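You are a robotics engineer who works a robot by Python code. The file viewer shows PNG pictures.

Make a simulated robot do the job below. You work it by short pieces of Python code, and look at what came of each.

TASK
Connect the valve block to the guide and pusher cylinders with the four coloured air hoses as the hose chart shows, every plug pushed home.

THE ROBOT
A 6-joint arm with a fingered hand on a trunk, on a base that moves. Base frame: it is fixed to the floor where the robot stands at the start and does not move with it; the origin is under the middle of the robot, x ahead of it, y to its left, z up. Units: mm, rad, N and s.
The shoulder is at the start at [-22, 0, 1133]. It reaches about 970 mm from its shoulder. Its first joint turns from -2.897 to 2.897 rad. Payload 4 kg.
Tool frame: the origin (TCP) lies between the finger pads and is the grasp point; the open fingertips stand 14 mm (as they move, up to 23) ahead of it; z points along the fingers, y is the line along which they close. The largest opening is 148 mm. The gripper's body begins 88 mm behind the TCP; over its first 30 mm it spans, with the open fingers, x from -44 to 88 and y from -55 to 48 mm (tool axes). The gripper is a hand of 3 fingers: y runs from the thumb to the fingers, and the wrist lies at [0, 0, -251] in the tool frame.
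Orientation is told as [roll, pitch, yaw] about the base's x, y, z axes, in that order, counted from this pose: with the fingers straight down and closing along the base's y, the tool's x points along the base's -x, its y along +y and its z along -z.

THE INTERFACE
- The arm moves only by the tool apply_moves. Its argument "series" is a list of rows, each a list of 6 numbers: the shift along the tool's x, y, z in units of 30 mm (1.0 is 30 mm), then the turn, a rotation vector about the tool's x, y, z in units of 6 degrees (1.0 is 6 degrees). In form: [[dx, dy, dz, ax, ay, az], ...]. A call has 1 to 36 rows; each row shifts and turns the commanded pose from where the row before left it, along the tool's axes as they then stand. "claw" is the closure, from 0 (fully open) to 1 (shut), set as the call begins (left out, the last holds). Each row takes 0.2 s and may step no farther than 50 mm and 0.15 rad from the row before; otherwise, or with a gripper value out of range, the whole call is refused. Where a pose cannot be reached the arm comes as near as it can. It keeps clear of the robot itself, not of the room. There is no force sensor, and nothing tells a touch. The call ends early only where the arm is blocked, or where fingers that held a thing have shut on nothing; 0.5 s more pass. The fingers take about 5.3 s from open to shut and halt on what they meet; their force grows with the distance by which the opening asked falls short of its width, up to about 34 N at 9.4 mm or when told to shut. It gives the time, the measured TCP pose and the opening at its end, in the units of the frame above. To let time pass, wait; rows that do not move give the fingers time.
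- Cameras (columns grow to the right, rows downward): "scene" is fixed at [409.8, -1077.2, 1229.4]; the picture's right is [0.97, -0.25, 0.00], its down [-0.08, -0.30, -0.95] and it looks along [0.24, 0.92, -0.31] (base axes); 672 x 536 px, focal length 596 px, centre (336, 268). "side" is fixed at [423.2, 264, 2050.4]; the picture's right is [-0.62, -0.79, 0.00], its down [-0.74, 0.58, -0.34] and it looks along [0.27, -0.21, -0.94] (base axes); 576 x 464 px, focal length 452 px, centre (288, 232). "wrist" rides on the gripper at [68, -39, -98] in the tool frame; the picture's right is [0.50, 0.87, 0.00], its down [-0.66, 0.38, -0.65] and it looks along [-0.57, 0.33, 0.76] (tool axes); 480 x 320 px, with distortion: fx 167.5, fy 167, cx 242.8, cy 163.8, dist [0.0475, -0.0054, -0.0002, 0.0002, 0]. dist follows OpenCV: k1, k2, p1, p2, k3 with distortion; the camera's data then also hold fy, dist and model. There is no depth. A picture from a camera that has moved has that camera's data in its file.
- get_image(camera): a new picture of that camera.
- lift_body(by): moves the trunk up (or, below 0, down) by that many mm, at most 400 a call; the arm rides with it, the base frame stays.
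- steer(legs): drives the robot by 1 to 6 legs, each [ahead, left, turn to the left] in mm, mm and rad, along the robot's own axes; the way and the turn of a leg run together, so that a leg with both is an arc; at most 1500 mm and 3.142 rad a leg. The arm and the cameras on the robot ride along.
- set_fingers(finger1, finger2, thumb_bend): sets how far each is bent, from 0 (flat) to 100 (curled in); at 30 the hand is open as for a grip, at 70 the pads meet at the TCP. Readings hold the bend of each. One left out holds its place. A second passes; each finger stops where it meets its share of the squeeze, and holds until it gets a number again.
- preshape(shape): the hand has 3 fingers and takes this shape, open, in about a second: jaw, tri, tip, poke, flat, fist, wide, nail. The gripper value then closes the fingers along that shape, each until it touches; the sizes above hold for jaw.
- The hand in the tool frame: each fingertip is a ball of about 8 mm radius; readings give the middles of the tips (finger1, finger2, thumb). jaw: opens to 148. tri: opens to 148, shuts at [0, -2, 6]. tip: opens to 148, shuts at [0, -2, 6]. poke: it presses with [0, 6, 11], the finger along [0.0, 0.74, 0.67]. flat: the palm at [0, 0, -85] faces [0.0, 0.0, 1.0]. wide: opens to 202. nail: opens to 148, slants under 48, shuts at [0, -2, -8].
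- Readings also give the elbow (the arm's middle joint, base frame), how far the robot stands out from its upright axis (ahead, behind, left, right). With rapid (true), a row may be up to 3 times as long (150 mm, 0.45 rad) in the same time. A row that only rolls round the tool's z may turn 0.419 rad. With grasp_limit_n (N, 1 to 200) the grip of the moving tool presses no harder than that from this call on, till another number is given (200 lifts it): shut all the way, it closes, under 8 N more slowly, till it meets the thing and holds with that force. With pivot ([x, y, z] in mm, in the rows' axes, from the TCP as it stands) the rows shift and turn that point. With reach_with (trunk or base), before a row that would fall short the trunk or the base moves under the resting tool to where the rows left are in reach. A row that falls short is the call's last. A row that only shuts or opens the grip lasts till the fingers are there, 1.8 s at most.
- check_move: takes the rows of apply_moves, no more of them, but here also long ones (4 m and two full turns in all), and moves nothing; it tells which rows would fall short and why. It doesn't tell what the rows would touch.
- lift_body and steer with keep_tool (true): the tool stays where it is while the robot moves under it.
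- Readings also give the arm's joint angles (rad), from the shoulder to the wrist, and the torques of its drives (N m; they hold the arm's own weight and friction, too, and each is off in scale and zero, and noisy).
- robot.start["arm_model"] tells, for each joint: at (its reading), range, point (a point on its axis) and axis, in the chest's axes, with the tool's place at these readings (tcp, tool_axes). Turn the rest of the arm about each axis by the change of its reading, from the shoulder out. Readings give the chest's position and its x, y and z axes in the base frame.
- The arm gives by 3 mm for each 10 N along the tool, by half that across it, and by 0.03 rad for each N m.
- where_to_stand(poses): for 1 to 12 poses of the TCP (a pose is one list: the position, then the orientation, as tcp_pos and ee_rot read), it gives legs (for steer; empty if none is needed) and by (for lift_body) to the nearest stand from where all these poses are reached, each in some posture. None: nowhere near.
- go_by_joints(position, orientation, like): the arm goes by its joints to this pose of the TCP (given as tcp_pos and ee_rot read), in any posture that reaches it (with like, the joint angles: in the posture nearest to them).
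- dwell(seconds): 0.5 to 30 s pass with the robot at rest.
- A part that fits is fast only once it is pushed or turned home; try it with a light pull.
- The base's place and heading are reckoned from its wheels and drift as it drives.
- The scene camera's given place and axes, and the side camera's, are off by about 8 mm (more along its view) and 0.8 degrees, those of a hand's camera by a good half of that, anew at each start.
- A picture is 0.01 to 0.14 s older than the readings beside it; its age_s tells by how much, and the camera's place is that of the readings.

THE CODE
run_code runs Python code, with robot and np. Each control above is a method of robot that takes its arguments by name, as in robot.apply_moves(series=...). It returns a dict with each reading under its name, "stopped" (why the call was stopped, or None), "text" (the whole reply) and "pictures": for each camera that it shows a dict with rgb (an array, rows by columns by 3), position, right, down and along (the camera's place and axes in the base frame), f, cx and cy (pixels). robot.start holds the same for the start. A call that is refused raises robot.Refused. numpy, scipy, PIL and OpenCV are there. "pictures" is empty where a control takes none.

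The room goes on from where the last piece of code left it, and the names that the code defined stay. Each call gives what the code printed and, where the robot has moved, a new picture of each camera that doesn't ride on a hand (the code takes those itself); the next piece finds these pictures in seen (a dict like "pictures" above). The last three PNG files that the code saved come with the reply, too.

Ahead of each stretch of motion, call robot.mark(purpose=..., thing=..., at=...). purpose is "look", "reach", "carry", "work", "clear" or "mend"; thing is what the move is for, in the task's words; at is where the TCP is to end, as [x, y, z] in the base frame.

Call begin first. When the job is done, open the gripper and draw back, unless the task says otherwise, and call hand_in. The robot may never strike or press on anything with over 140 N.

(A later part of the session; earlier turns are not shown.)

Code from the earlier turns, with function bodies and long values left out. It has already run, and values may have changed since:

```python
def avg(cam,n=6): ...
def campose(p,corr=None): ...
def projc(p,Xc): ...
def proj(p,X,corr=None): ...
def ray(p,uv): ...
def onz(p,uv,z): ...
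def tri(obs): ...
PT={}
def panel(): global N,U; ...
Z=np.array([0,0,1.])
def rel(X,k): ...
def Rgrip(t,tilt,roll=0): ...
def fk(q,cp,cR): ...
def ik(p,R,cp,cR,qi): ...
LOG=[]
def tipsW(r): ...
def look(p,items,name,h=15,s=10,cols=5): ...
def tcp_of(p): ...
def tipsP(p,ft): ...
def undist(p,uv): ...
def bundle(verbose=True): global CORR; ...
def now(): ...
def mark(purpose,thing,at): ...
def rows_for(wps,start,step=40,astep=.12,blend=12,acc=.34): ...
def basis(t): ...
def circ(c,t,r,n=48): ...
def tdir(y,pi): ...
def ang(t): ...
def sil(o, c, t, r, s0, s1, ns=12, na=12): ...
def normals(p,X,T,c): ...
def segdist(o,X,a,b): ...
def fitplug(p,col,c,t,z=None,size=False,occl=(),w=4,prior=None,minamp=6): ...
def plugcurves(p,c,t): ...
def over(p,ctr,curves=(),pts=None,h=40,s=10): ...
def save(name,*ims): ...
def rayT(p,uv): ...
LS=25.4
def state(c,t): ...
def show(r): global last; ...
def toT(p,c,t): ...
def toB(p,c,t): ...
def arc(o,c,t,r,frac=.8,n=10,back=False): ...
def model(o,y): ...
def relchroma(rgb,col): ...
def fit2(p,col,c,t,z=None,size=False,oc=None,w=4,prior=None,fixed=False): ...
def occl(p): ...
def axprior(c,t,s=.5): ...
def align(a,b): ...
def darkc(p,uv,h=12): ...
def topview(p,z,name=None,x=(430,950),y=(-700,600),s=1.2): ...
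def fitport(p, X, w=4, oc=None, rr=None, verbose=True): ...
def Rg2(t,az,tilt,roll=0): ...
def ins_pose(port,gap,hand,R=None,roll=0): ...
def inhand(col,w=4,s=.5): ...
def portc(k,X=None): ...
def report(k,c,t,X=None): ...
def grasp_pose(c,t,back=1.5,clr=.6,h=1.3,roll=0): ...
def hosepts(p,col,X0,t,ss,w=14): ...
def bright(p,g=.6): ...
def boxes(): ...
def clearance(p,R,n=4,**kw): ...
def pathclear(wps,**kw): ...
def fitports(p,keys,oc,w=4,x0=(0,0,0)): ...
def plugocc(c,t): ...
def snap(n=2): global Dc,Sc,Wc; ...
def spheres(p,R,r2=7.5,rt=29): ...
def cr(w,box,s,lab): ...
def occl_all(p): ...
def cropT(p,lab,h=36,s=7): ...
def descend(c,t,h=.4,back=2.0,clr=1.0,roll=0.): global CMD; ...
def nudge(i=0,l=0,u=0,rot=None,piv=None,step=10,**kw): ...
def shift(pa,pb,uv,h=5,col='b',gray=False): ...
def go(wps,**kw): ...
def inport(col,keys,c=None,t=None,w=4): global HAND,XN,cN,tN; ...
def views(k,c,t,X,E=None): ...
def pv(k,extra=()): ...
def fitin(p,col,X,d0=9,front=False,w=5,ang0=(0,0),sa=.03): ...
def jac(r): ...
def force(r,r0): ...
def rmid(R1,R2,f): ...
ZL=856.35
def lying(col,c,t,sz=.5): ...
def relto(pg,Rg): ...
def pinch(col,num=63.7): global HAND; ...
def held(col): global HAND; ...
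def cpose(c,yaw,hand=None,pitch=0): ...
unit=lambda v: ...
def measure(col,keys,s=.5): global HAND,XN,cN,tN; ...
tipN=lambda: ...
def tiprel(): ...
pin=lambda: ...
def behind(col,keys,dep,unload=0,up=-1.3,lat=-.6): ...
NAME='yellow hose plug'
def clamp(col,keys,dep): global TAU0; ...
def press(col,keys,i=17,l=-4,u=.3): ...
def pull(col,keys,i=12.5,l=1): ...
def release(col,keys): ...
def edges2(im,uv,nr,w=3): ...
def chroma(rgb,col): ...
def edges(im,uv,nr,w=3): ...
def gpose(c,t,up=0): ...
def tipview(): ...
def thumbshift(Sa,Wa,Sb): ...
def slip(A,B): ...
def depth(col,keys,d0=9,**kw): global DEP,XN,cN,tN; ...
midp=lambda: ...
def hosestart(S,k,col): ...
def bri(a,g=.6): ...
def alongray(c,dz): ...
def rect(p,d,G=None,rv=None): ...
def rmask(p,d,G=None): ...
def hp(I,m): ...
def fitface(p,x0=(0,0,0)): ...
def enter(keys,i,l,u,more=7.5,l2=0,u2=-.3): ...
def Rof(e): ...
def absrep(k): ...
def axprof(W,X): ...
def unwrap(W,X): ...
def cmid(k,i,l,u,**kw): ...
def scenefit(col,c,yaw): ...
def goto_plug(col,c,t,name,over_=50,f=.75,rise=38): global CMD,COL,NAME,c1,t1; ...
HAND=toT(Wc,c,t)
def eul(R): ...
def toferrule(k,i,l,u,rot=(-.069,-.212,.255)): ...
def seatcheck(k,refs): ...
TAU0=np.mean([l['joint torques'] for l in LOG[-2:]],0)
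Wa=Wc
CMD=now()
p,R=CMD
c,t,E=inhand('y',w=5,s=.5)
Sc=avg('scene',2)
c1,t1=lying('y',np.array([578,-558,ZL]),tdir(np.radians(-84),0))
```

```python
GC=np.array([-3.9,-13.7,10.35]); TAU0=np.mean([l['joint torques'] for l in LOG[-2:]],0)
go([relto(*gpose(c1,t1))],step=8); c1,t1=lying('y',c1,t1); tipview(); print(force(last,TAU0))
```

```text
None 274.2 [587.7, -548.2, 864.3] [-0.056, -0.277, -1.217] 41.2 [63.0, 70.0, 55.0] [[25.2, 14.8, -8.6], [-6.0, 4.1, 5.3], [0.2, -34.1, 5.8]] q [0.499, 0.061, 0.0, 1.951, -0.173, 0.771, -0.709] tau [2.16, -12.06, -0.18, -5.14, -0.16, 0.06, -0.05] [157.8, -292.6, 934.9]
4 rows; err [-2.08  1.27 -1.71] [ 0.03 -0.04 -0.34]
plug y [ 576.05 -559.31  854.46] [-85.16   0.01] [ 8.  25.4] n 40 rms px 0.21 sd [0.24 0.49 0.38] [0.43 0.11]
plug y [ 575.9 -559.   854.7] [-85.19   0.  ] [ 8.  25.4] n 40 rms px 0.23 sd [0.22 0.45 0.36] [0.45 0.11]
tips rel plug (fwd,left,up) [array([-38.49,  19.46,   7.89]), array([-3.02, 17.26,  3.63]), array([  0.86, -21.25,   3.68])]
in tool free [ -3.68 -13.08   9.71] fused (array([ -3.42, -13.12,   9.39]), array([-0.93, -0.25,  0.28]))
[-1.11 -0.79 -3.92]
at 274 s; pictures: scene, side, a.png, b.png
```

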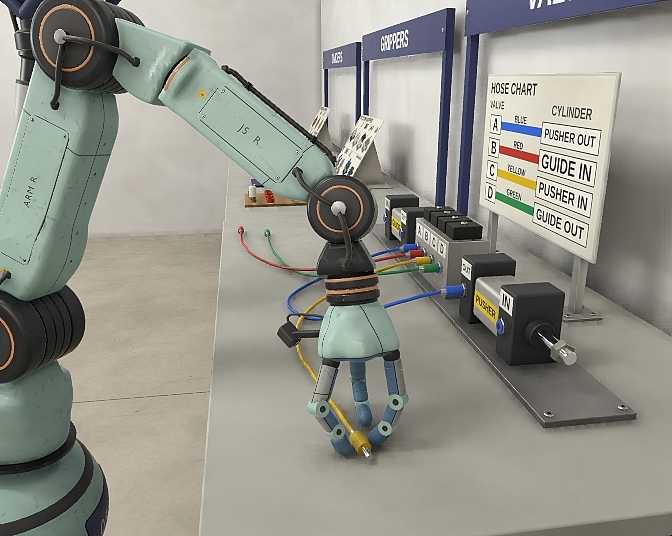

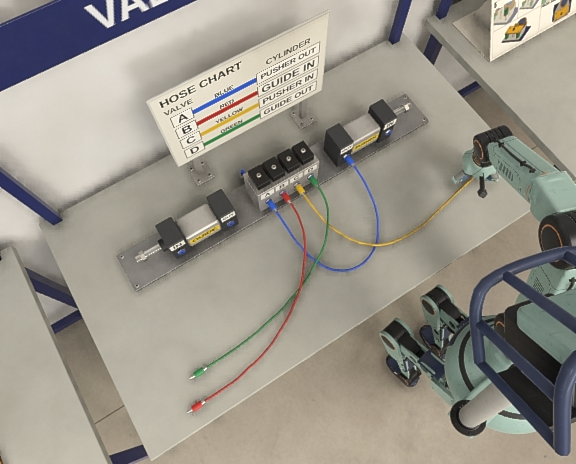

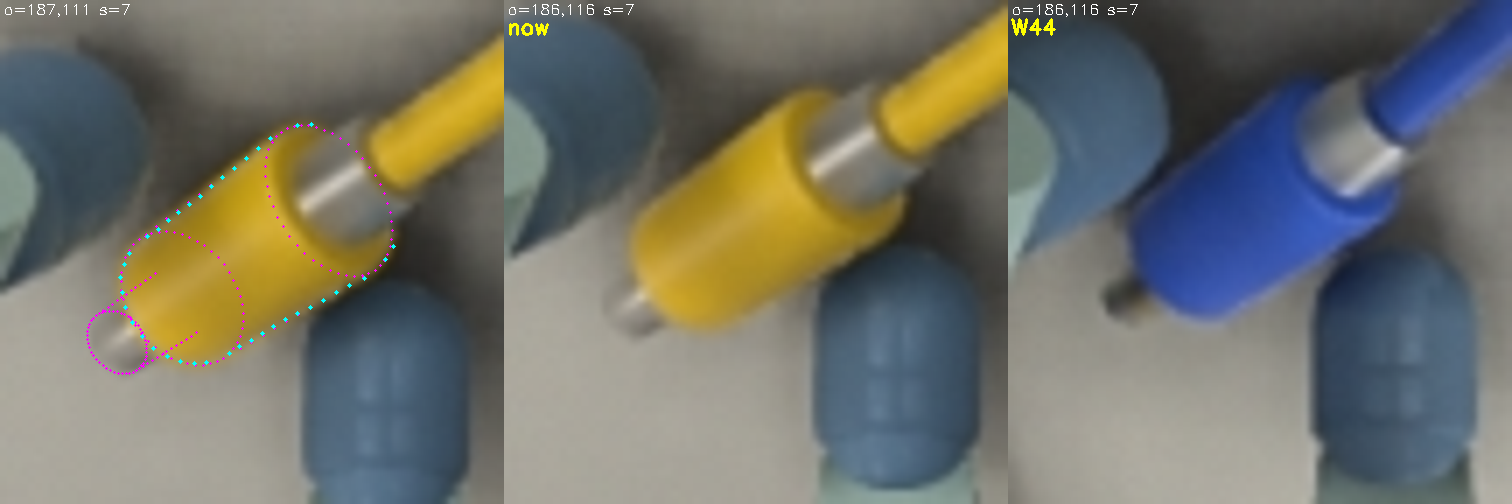

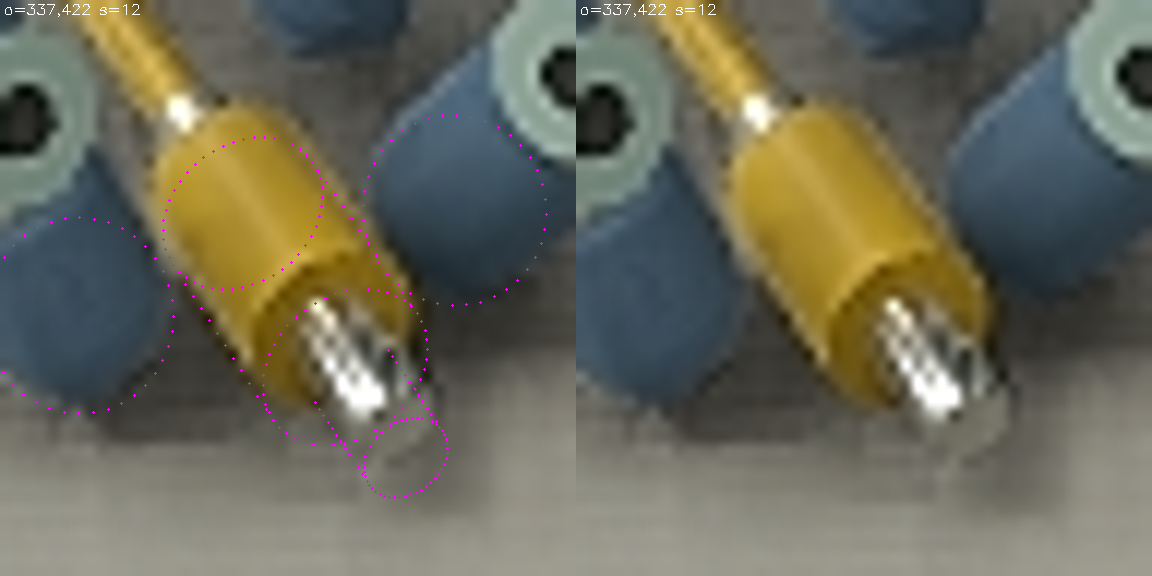

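```python
W110=Wc; S110=Sc; print(last['joint torques'])
p,R=CMD; go([(p+Z*2.2,R)],step=12); c1,t1=lying('y',c1,t1,sz=3); tipview(); print(force(last,TAU0))
```

```text
[2.16, -12.06, -0.18, -5.14, -0.16, 0.06, -0.05]
None 274.9 [588.0, -550.3, 864.4] [-0.059, -0.277, -1.218] 41.2 [63.0, 68.0, 55.0] [[25.2, 14.8, -8.6], [-9.6, 2.9, 6.6], [0.2, -34.1, 5.8]] q [0.503, 0.061, 0.0, 1.948, -0.171, 0.775, -0.714] tau [1.12, -13.06, -0.15, -7.06, -0.29, -0.16, 0.05] [157.9, -292.8, 934.8]
1 rows; err [-1.28  0.56 -1.91] [ 0.14  0.01 -0.21]
plug y [ 577.42 -558.68  855.72] [-84.93   0.01] [ 8.  25.4] n 40 rms px 0.19 sd [0.23 0.45 0.36] [0.42 0.11]
plug y [ 577.39 -558.63  855.76] [-84.91   0.01] [ 8.  25.4] n 40 rms px 0.19 sd [0.23 0.44 0.36] [0.42 0.11]
tips rel plug (fwd,left,up) [array([-37.4 ,  18.81,   8.88]), array([ 2.06, 16.28,  4.35]), array([  1.84, -22.01,   4.62])]
in tool free [ -2.45 -12.07  10.07] fused (array([ -2.41, -12.09,  10.01]), array([-0.93, -0.25,  0.28]))
[-0.21 -0.27  0.1 ]
at 275 s; pictures: scene, side, a.png, b.png
```

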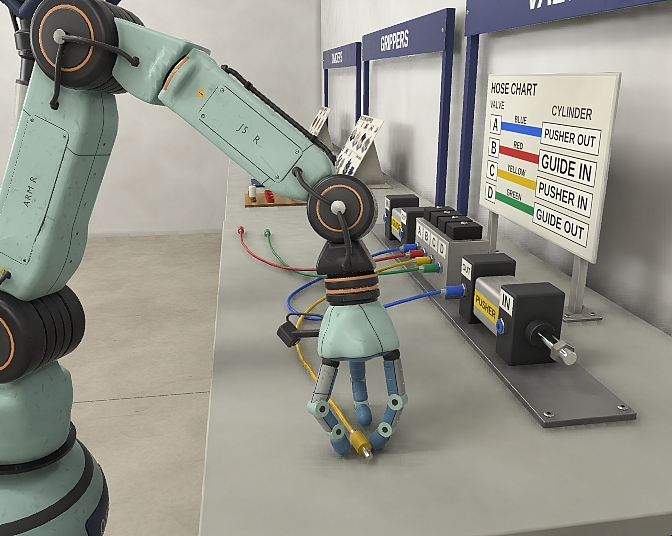

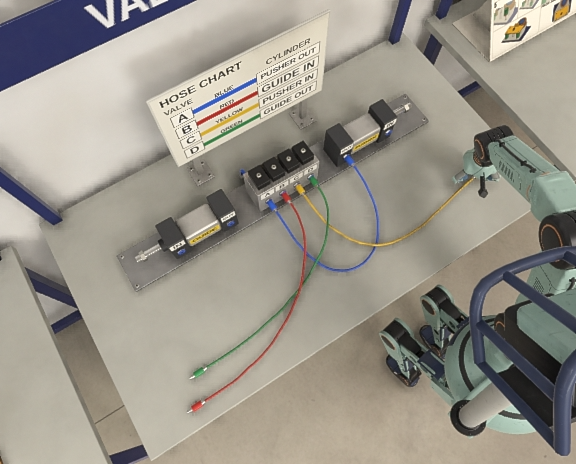

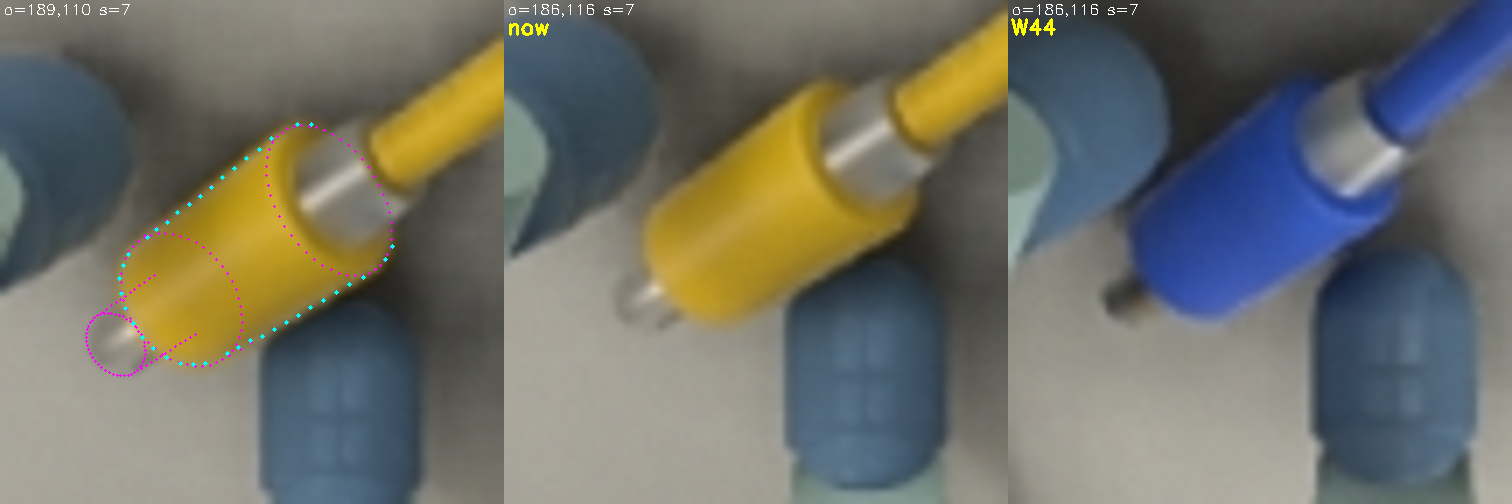

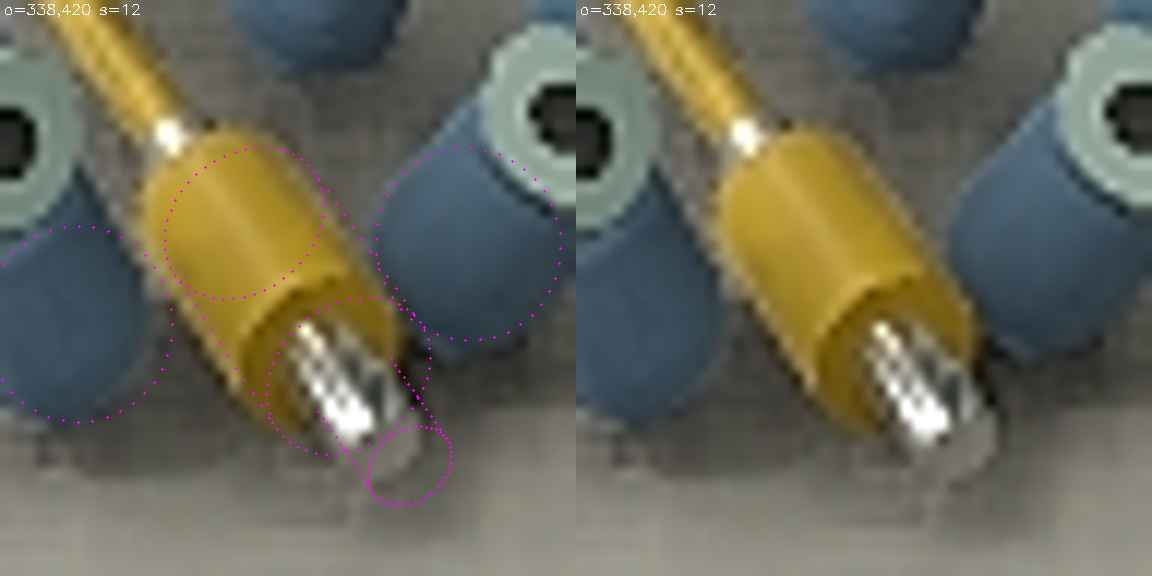

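```python
show(robot.set_fingers(finger2=70.3)); c1,t1=lying('y',c1,t1,sz=3); tipview(); print(force(last,TAU0))
```

```text
None 275.8 [588.1, -550.0, 864.6] [-0.059, -0.277, -1.216] 41.2 [63.0, 70.0, 55.0] [[25.2, 14.8, -8.6], [-7.6, 4.0, 6.5], [0.2, -34.1, 5.8]] q [0.501, 0.059, 0.0, 1.948, -0.173, 0.777, -0.714] tau [1.63, -13.44, -0.2, -6.93, -0.23, -0.17, -0.01] [157.9, -292.8, 934.9]
plug y [ 577.42 -558.91  855.55] [-84.89   0.01] [ 8.  25.4] n 40 rms px 0.22 sd [0.24 0.47 0.38] [0.44 0.11]
plug y [ 577.4  -558.88  855.57] [-84.91   0.01] [ 8.  25.4] n 40 rms px 0.22 sd [0.23 0.47 0.38] [0.44 0.11]
tips rel plug (fwd,left,up) [array([-37.97,  18.85,   9.27]), array([-0.67, 16.89,  4.23]), array([  1.29, -21.95,   5.03])]
in tool free [ -2.83 -12.25  10.58] fused (array([ -2.8 , -12.25,  10.55]), array([-0.93, -0.25,  0.28]))
[-0.31 -0.2   0.12]
at 276 s; pictures: scene, side, a.png, b.png
```

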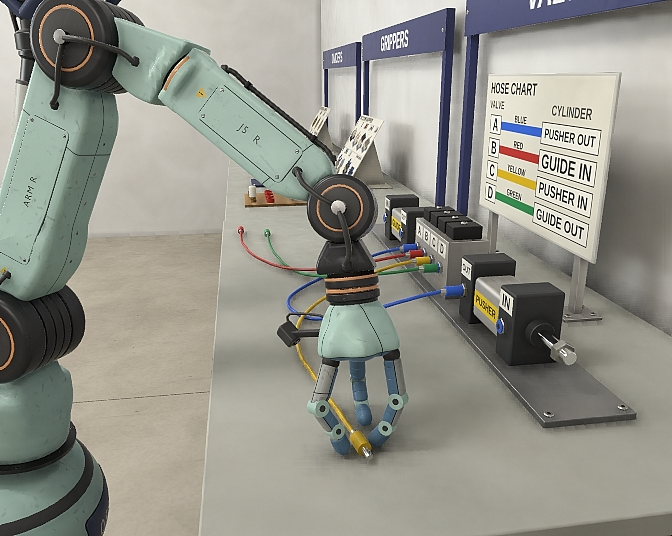

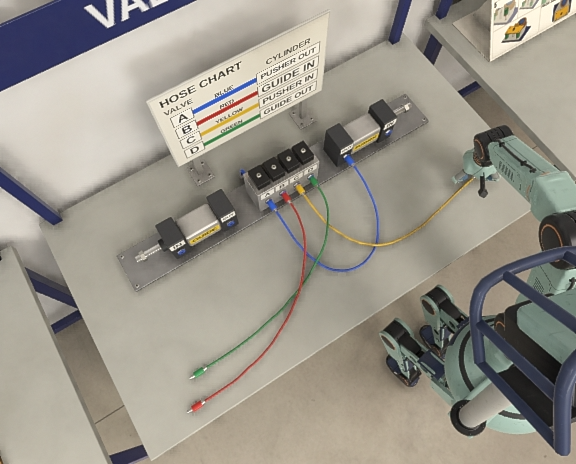

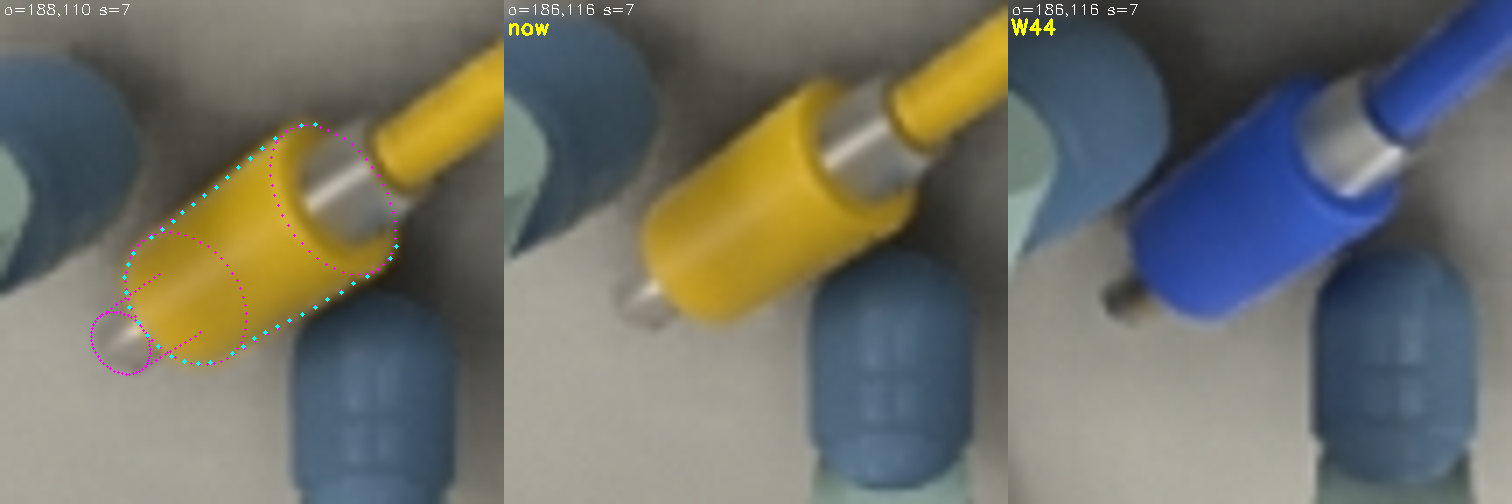

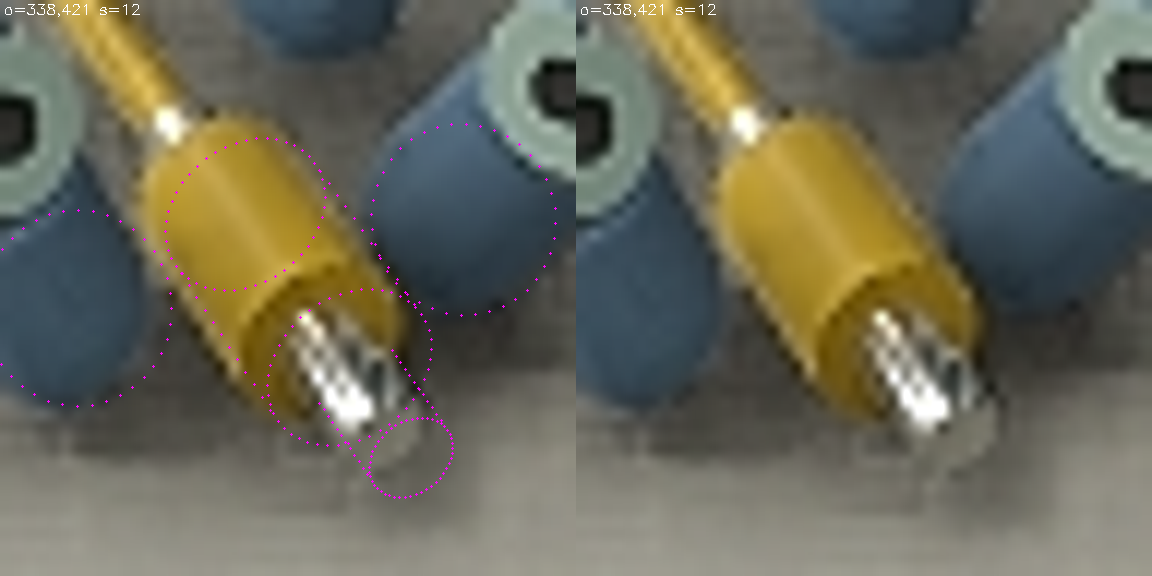

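```python
pinch('y'); print(force(last,TAU0)); c1,t1=toB(Wc,*HAND); tipview()
```

```text
None 277.1 [587.0, -550.0, 864.8] [-0.059, -0.277, -1.216] 28.8 [63.0, 68.0, 65.0] [[25.2, 14.8, -8.6], [-8.0, 6.6, 7.3], [0.1, -18.6, 5.6]] q [0.501, 0.059, 0.0, 1.948, -0.173, 0.778, -0.714] tau [1.12, -12.12, -0.16, -6.59, -0.09, -0.08, 0.03] [157.8, -292.7, 934.9]
plug y [ 578.26 -556.66  857.08] [-81.42   0.59] [ 8.  25.4] n 21 rms px 0.1 sd [0.47 0.59 0.68] [0.87 1.38]
plug y [ 578.28 -556.66  857.07] [-81.2    0.46] [ 8.  25.4] n 21 rms px 0.1 sd [0.47 0.6  0.68] [0.86 1.37]
tips rel plug (fwd,left,up) [array([-34.62,  19.93,   7.99]), array([ 2.54, 18.33,  1.75]), array([-0.83, -7.96,  2.72])]
HAND (array([ -1.54, -10.8 ,   8.4 ]), array([-0.95, -0.19,  0.27])) tcp moved [-0.02  0.02 -0.13] d 26.524328455212586
[-0.09  0.25 -1.49]
at 278 s; pictures: scene, side, a.png, b.png
```

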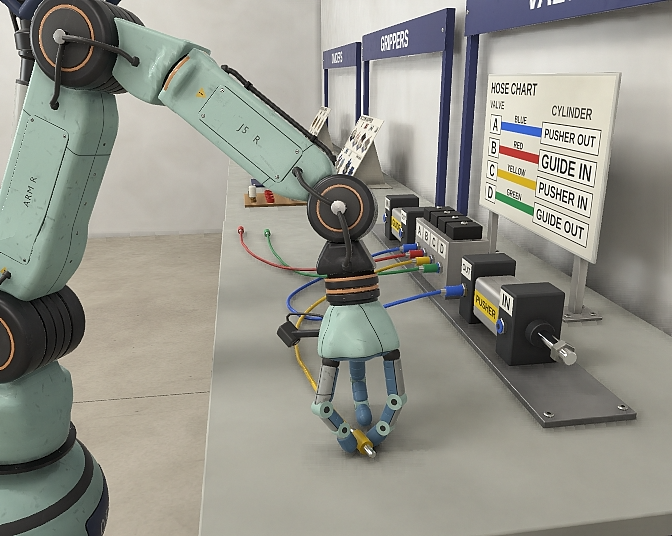

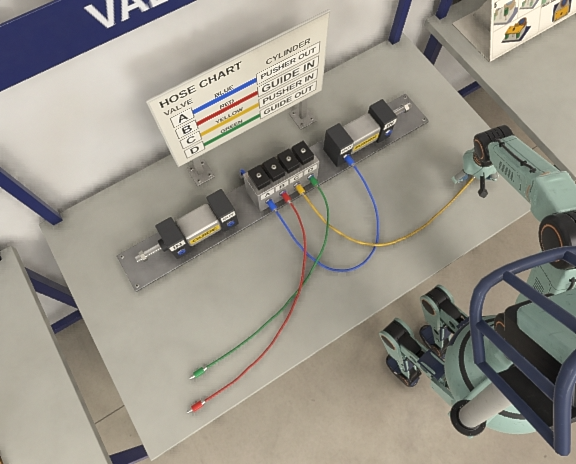

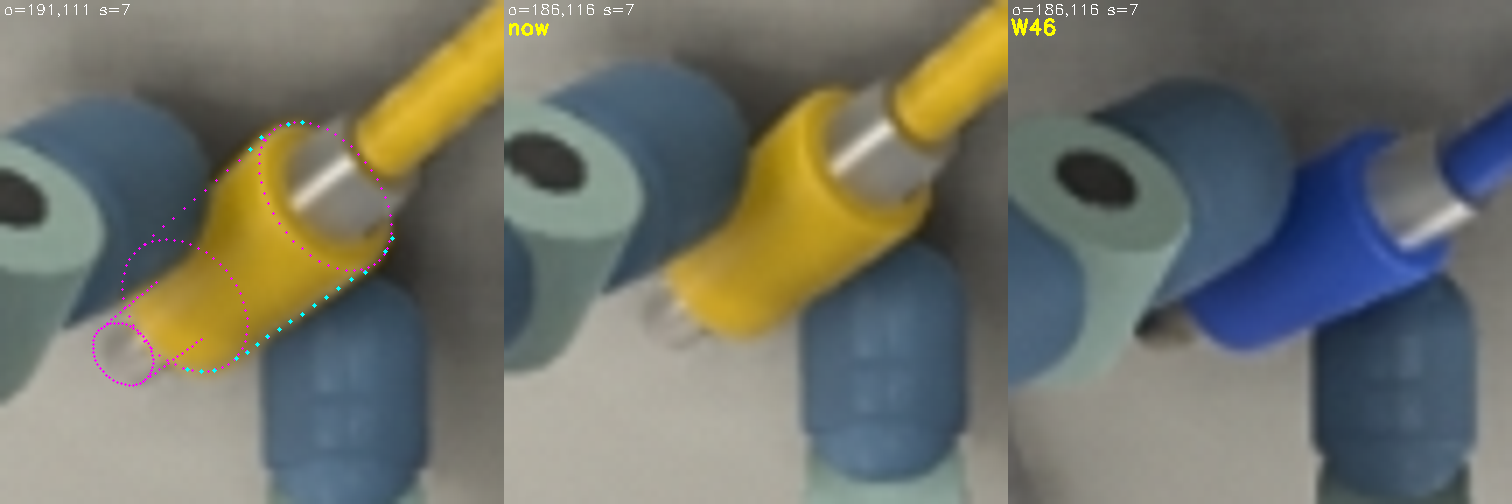

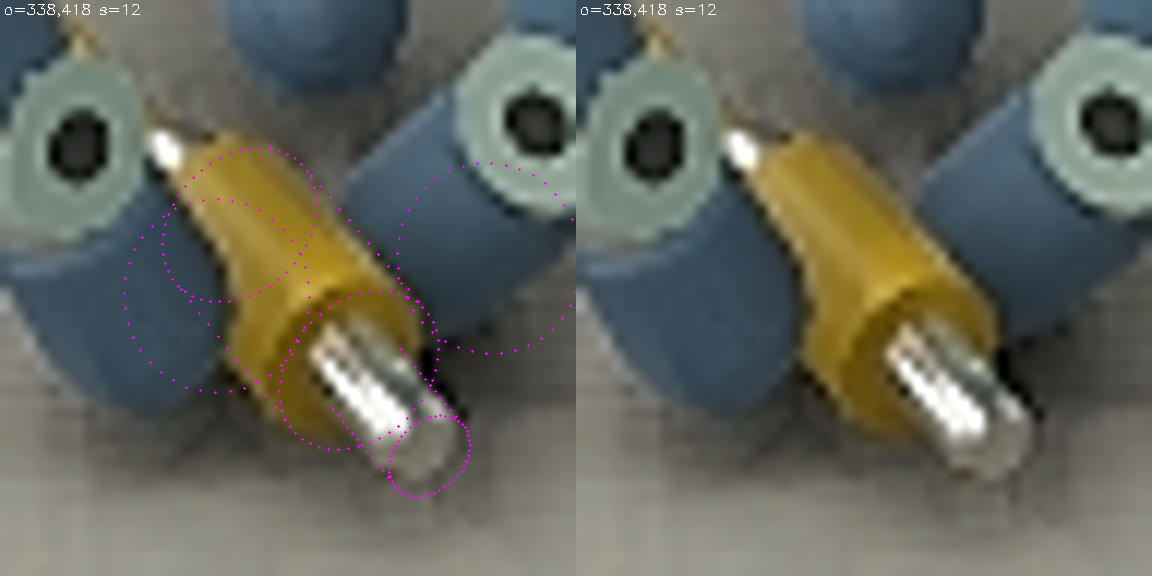

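```python
Wa=Wc; CMD=now()
mark('carry',NAME+' to PUSHER IN',ins_pose(PT['PI'],2,HAND)[0])
p,R=CMD; go([(p+Z*12+np.array([4,0,0]),R)],step=6)
snap(); c,t,E=inhand('y',w=5,s=.5); slip(Wa,Wc); print(force(last,TAU0))
save('a.png',over(Wc,c,plugcurves(Wc,c,t),E,h=36,s=7),cropT(Wc,'now'),cropT(Wa,'before')); c1,t1=c,t; tipview()
```

```text
None 278.8 [593.4, -549.9, 878.4] [-0.059, -0.277, -1.216] 33.3 [63.0, 71.0, 60.0] [[25.2, 14.8, -8.6], [-4.0, 1.9, 4.9], [0.2, -25.2, 4.8]] q [0.499, 0.052, 0.0, 1.913, -0.168, 0.819, -0.719] tau [1.39, -13.83, -0.11, -7.47, -0.22, -0.11, 0.0] [157.9, -292.8, 934.9]
5 rows; err [ 2.14 -0.12  2.15] [-0.08 -0.04 -0.01]
plug y [ 584.46 -557.21  870.7 ] [-79.75   3.28] [ 8.  25.4] n 23 rms px 0.15 sd [0.3  0.46 0.48] [0.87 1.6 ]
tips rel plug (fwd,left,up) [array([-34.01,  20.95,  10.09]), array([-0.86, 12.98,  3.88]), array([ -0.55, -14.44,   4.4 ])]
in hand (array([ -1.8 , -10.84,   9.03]), array([-0.96, -0.16,  0.22]))
rear shift: fwd mm 0.1 perp px (+ = up/left) -1.04
[-0.47  0.39  1.72]
at 279 s; pictures: scene, side, a.png, b.png
```

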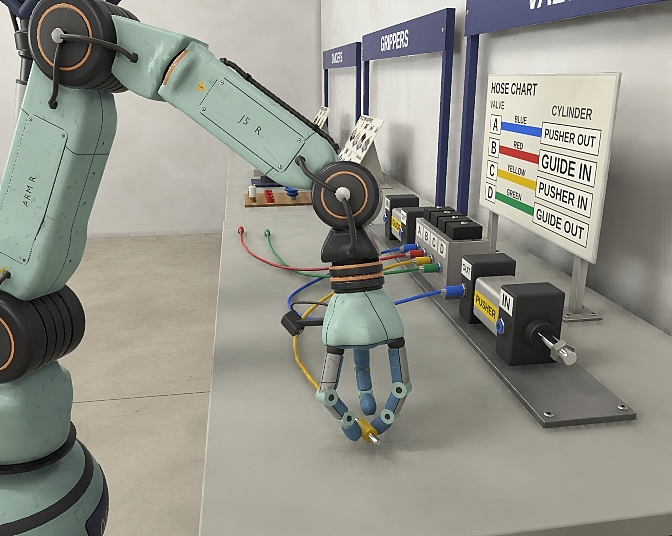

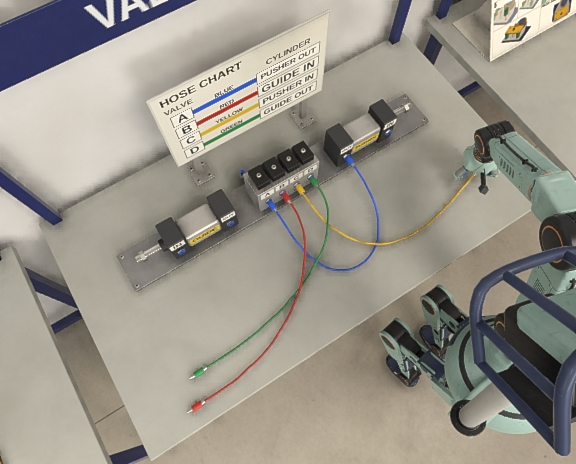

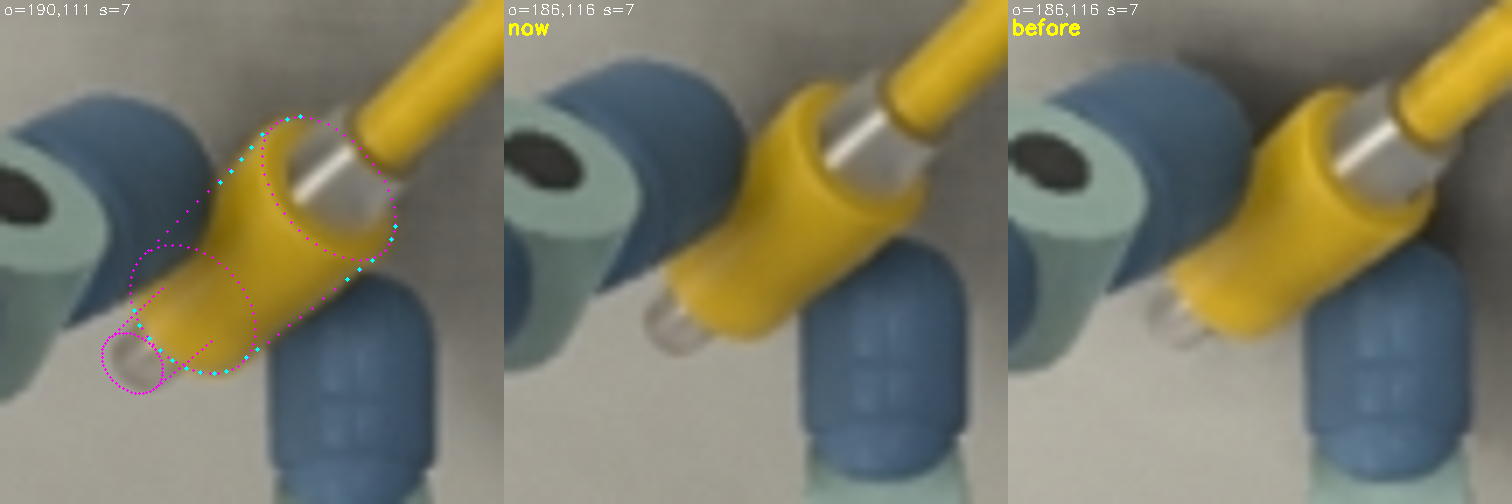

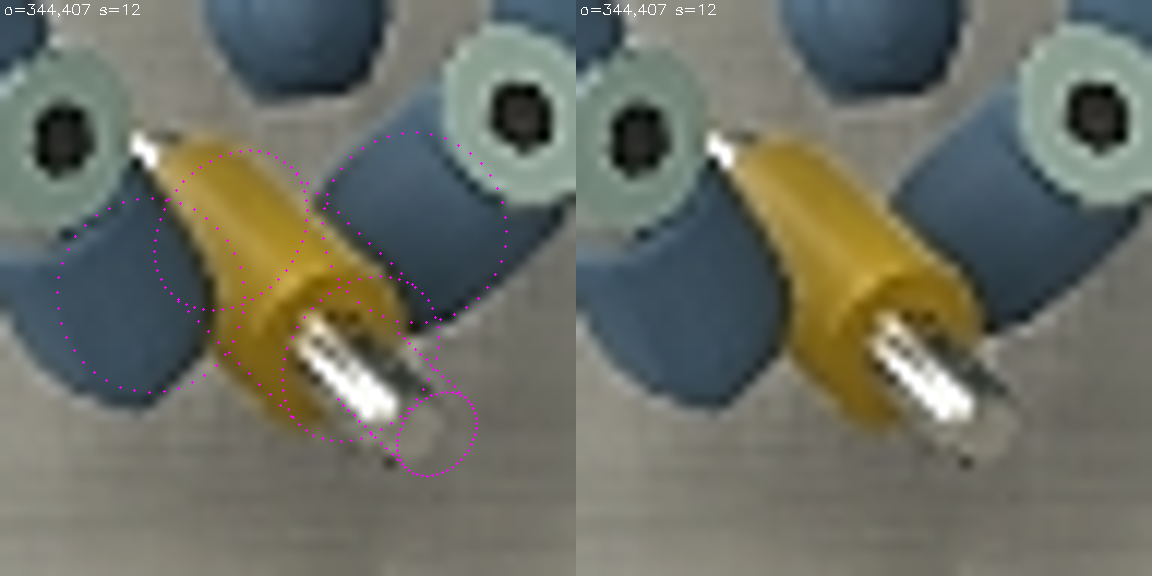

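```python
HAND=toT(Wc,c,t); CMD=now()
H2=(HAND[0],unit(np.array([-.965,-.165,.19])))
wps=[cpose([628,-528,895],-65,pitch=3),cpose([685,-472,908],-42,H2),cpose([730,-430,911],-20,H2),cpose([760,-412,911],-8,H2),ins_pose(PT['PI']+[1,-1,0],7,H2)]
print(pathclear(wps,rt=25,r2=6)); print(robot.check_move(series=rows_for(wps,CMD,step=30,astep=.1,blend=10))['text'])
go(wps,step=30,astep=.1,blend=10)
KEYS=['PI','PO']; EXTRA=plugocc(PT['PO']-N*LS/2,N)
measure('y',KEYS,s=.3)
```

```text
(16.3, 'F2dip', 'PI')
every row is in reach
fingertips at the last pose, as now bent (base frame): [[753.0, -390.0, 923.0], [785.0, -400.0, 915.0], [782.0, -427.0, 915.0]]
None 282.6 [780.8, -401.8, 918.3] [-0.029, -0.196, 0.074] 33.4 [63.0, 71.0, 60.0] [[25.2, 14.8, -8.6], [-4.0, 1.9, 4.9], [0.2, -25.2, 4.8]] q [0.215, 0.286, 0.0, 1.388, 0.084, 1.052, -1.881] tau [0.79, -19.08, -0.2, -8.14, -0.07, -0.24, 0.01] [157.8, -292.8, 934.9]
16 rows; err [-1.16 -0.14 -0.17] [ 0.06 -0.35 -0.13]
plug y [ 784.71 -413.53  910.97] [-5.2   2.05] [ 8.  25.4] n 23 rms px 0.15 sd [0.27 0.13 0.32] [0.92 1.74]
tips rel plug (fwd,left,up) [array([-33.24,  20.96,  12.15]), array([-0.56, 12.95,  3.81]), array([ -0.35, -14.47,   3.94])]
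in hand (array([ -1.85, -10.87,   8.75]), array([-0.97, -0.16,  0.16]))
ports shift (in,left,up) [ 1.04 -0.64  1.26] sd [0.53 0.21 0.37] n [20, 2] rms 0.18
tip rel port (in,left,up) [-8.07 -0.42 -0.15] yaw,pitch off [0.27 2.05]
at 283 s; pictures: scene, side, a.png, b.png
```

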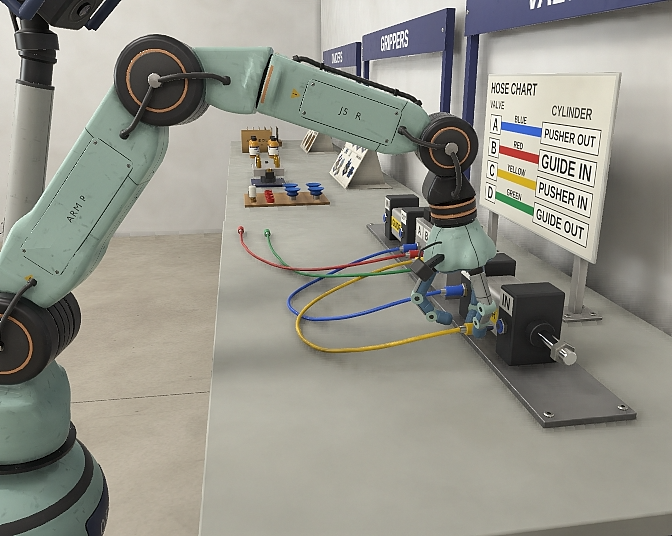

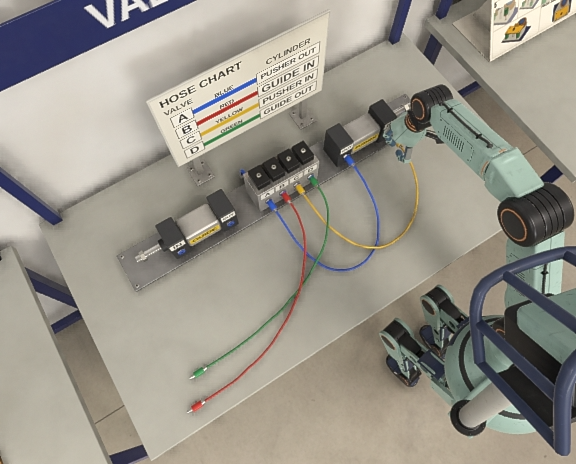

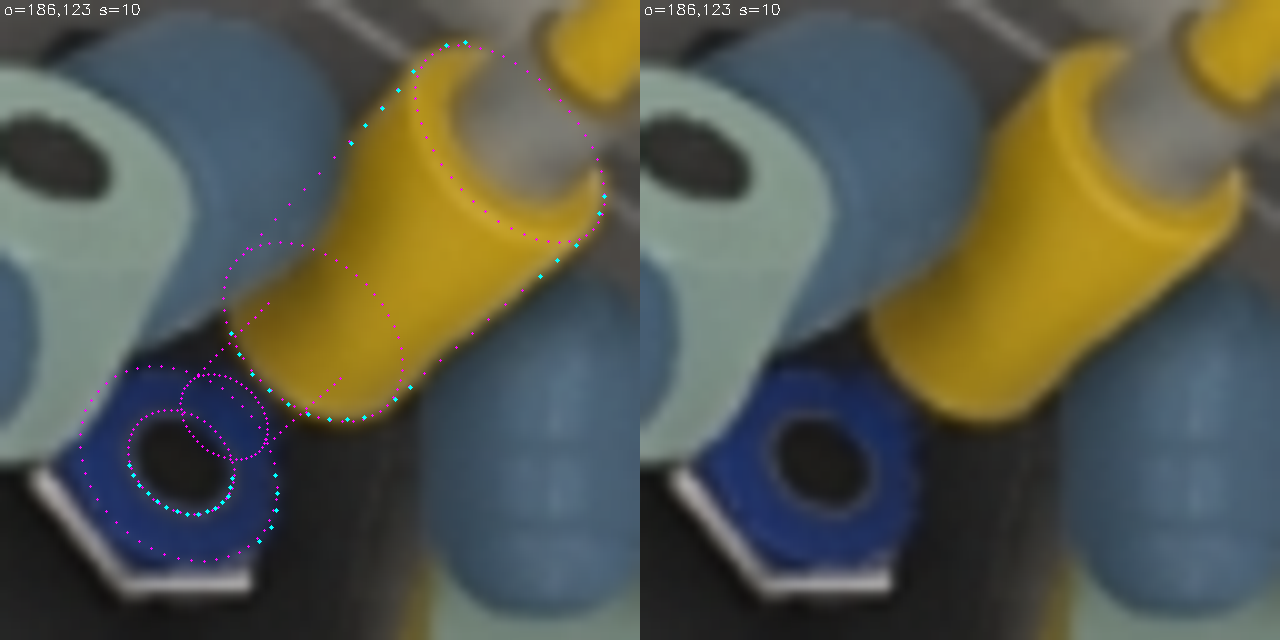

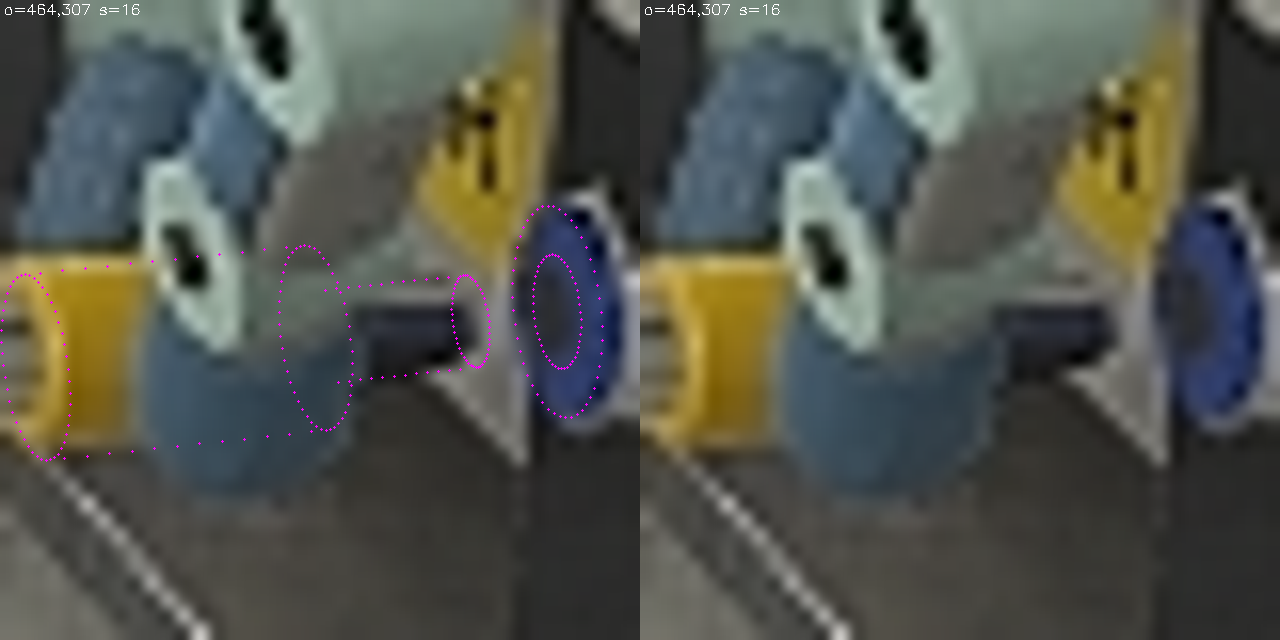

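```python
W111=Wc
nudge(6.3,.5,.35,step=12); measure('y',KEYS,s=.3)
```

```text
None 284.0 [785.8, -401.9, 919.1] [-0.031, -0.197, 0.073] 33.4 [63.0, 71.0, 60.0] [[25.2, 14.8, -8.6], [-4.0, 1.9, 4.9], [0.2, -25.2, 4.8]] q [0.211, 0.3, 0.0, 1.36, 0.08, 1.065, -1.876] tau [1.5, -19.37, -0.19, -8.37, 0.06, -0.16, -0.05] [157.9, -292.8, 934.9]
2 rows; err [-1.69 -0.15  2.07] [ 0.11 -0.38 -0.05]
plug y [ 790.5  -413.51  913.5 ] [-5.06  2.14] [ 8.  25.4] n 23 rms px 0.16 sd [0.28 0.13 0.33] [0.93 1.72]
tips rel plug (fwd,left,up) [array([-33.2 ,  20.98,  12.26]), array([-0.55, 12.93,  3.86]), array([ -0.37, -14.49,   3.97])]
in hand (array([ -1.85, -10.86,   8.79]), array([-0.97, -0.16,  0.16]))
ports shift (in,left,up) [ 0.69 -0.55  2.05] sd [0.57 0.27 0.42] n [4, 2] rms 0.17
tip rel port (in,left,up) [-1.96  0.14  1.62] yaw,pitch off [0.41 2.14]
at 285 s; pictures: scene, side, a.png, b.png
```

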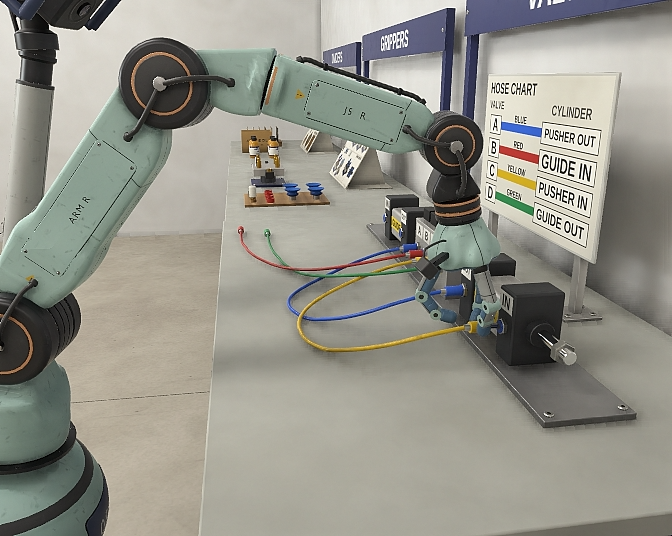

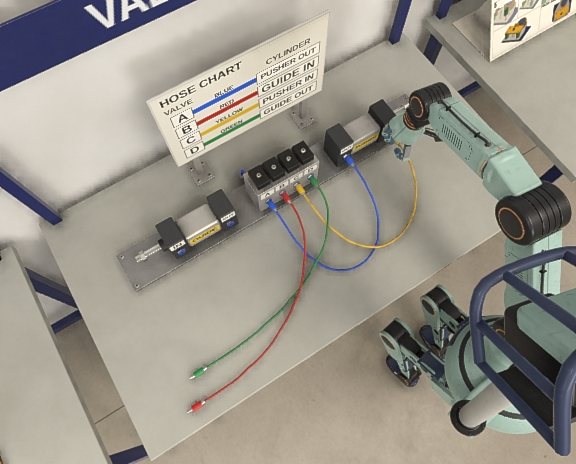

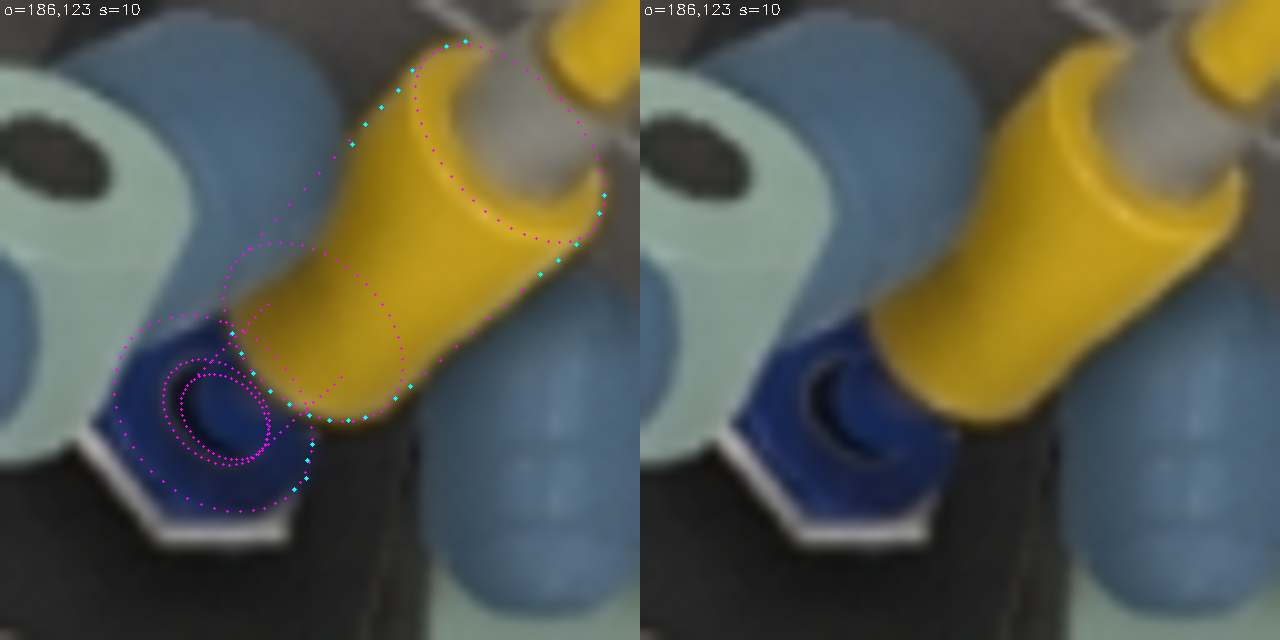

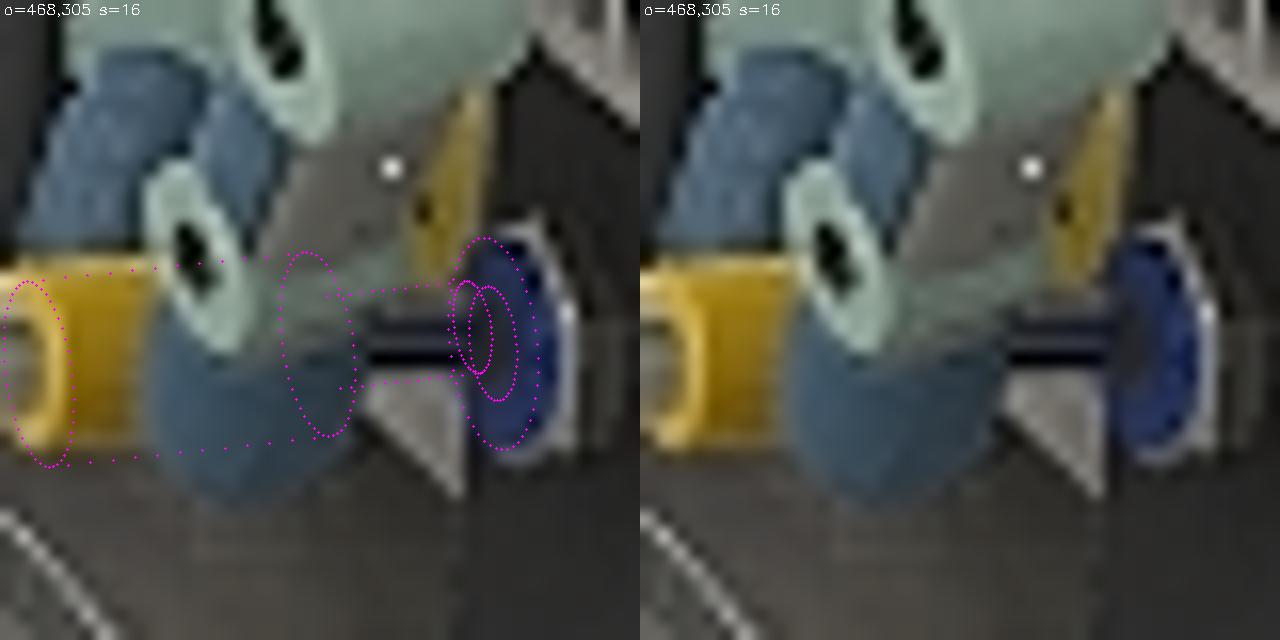

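```python
nudge(.9,0,-1.3,step=12); measure('y',KEYS,s=.3)
```

```text
None 285.3 [787.5, -401.4, 919.1] [-0.031, -0.197, 0.074] 33.4 [63.0, 71.0, 60.0] [[25.2, 14.8, -8.6], [-4.0, 1.9, 4.9], [0.2, -25.2, 4.8]] q [0.209, 0.302, 0.0, 1.358, 0.08, 1.063, -1.874] tau [1.67, -18.69, -0.1, -8.35, 0.06, -0.15, -0.03] [157.8, -292.7, 934.9]
1 rows; err [ 0.43  0.04 -0.17] [ 0.07 -0.37 -0.22]
plug y [ 793.43 -413.53  909.97] [-5.    2.01] [ 8.  25.4] n 23 rms px 0.14 sd [0.29 0.13 0.34] [0.89 1.67]
tips rel plug (fwd,left,up) [array([-33.09,  21.12,  12.15]), array([-0.45, 12.95,  3.84]), array([ -0.37, -14.48,   3.97])]
in hand (array([ -1.8 , -10.86,   8.77]), array([-0.97, -0.15,  0.16]))
ports shift (in,left,up) [ 3.3  -0.47 -0.3 ] sd [0.96 0.39 0.55] n [4, 3] rms 0.15
tip rel port (in,left,up) [-1.65  0.35  0.39] yaw,pitch off [0.47 2.01]
at 286 s; pictures: scene, side, a.png, b.png
```

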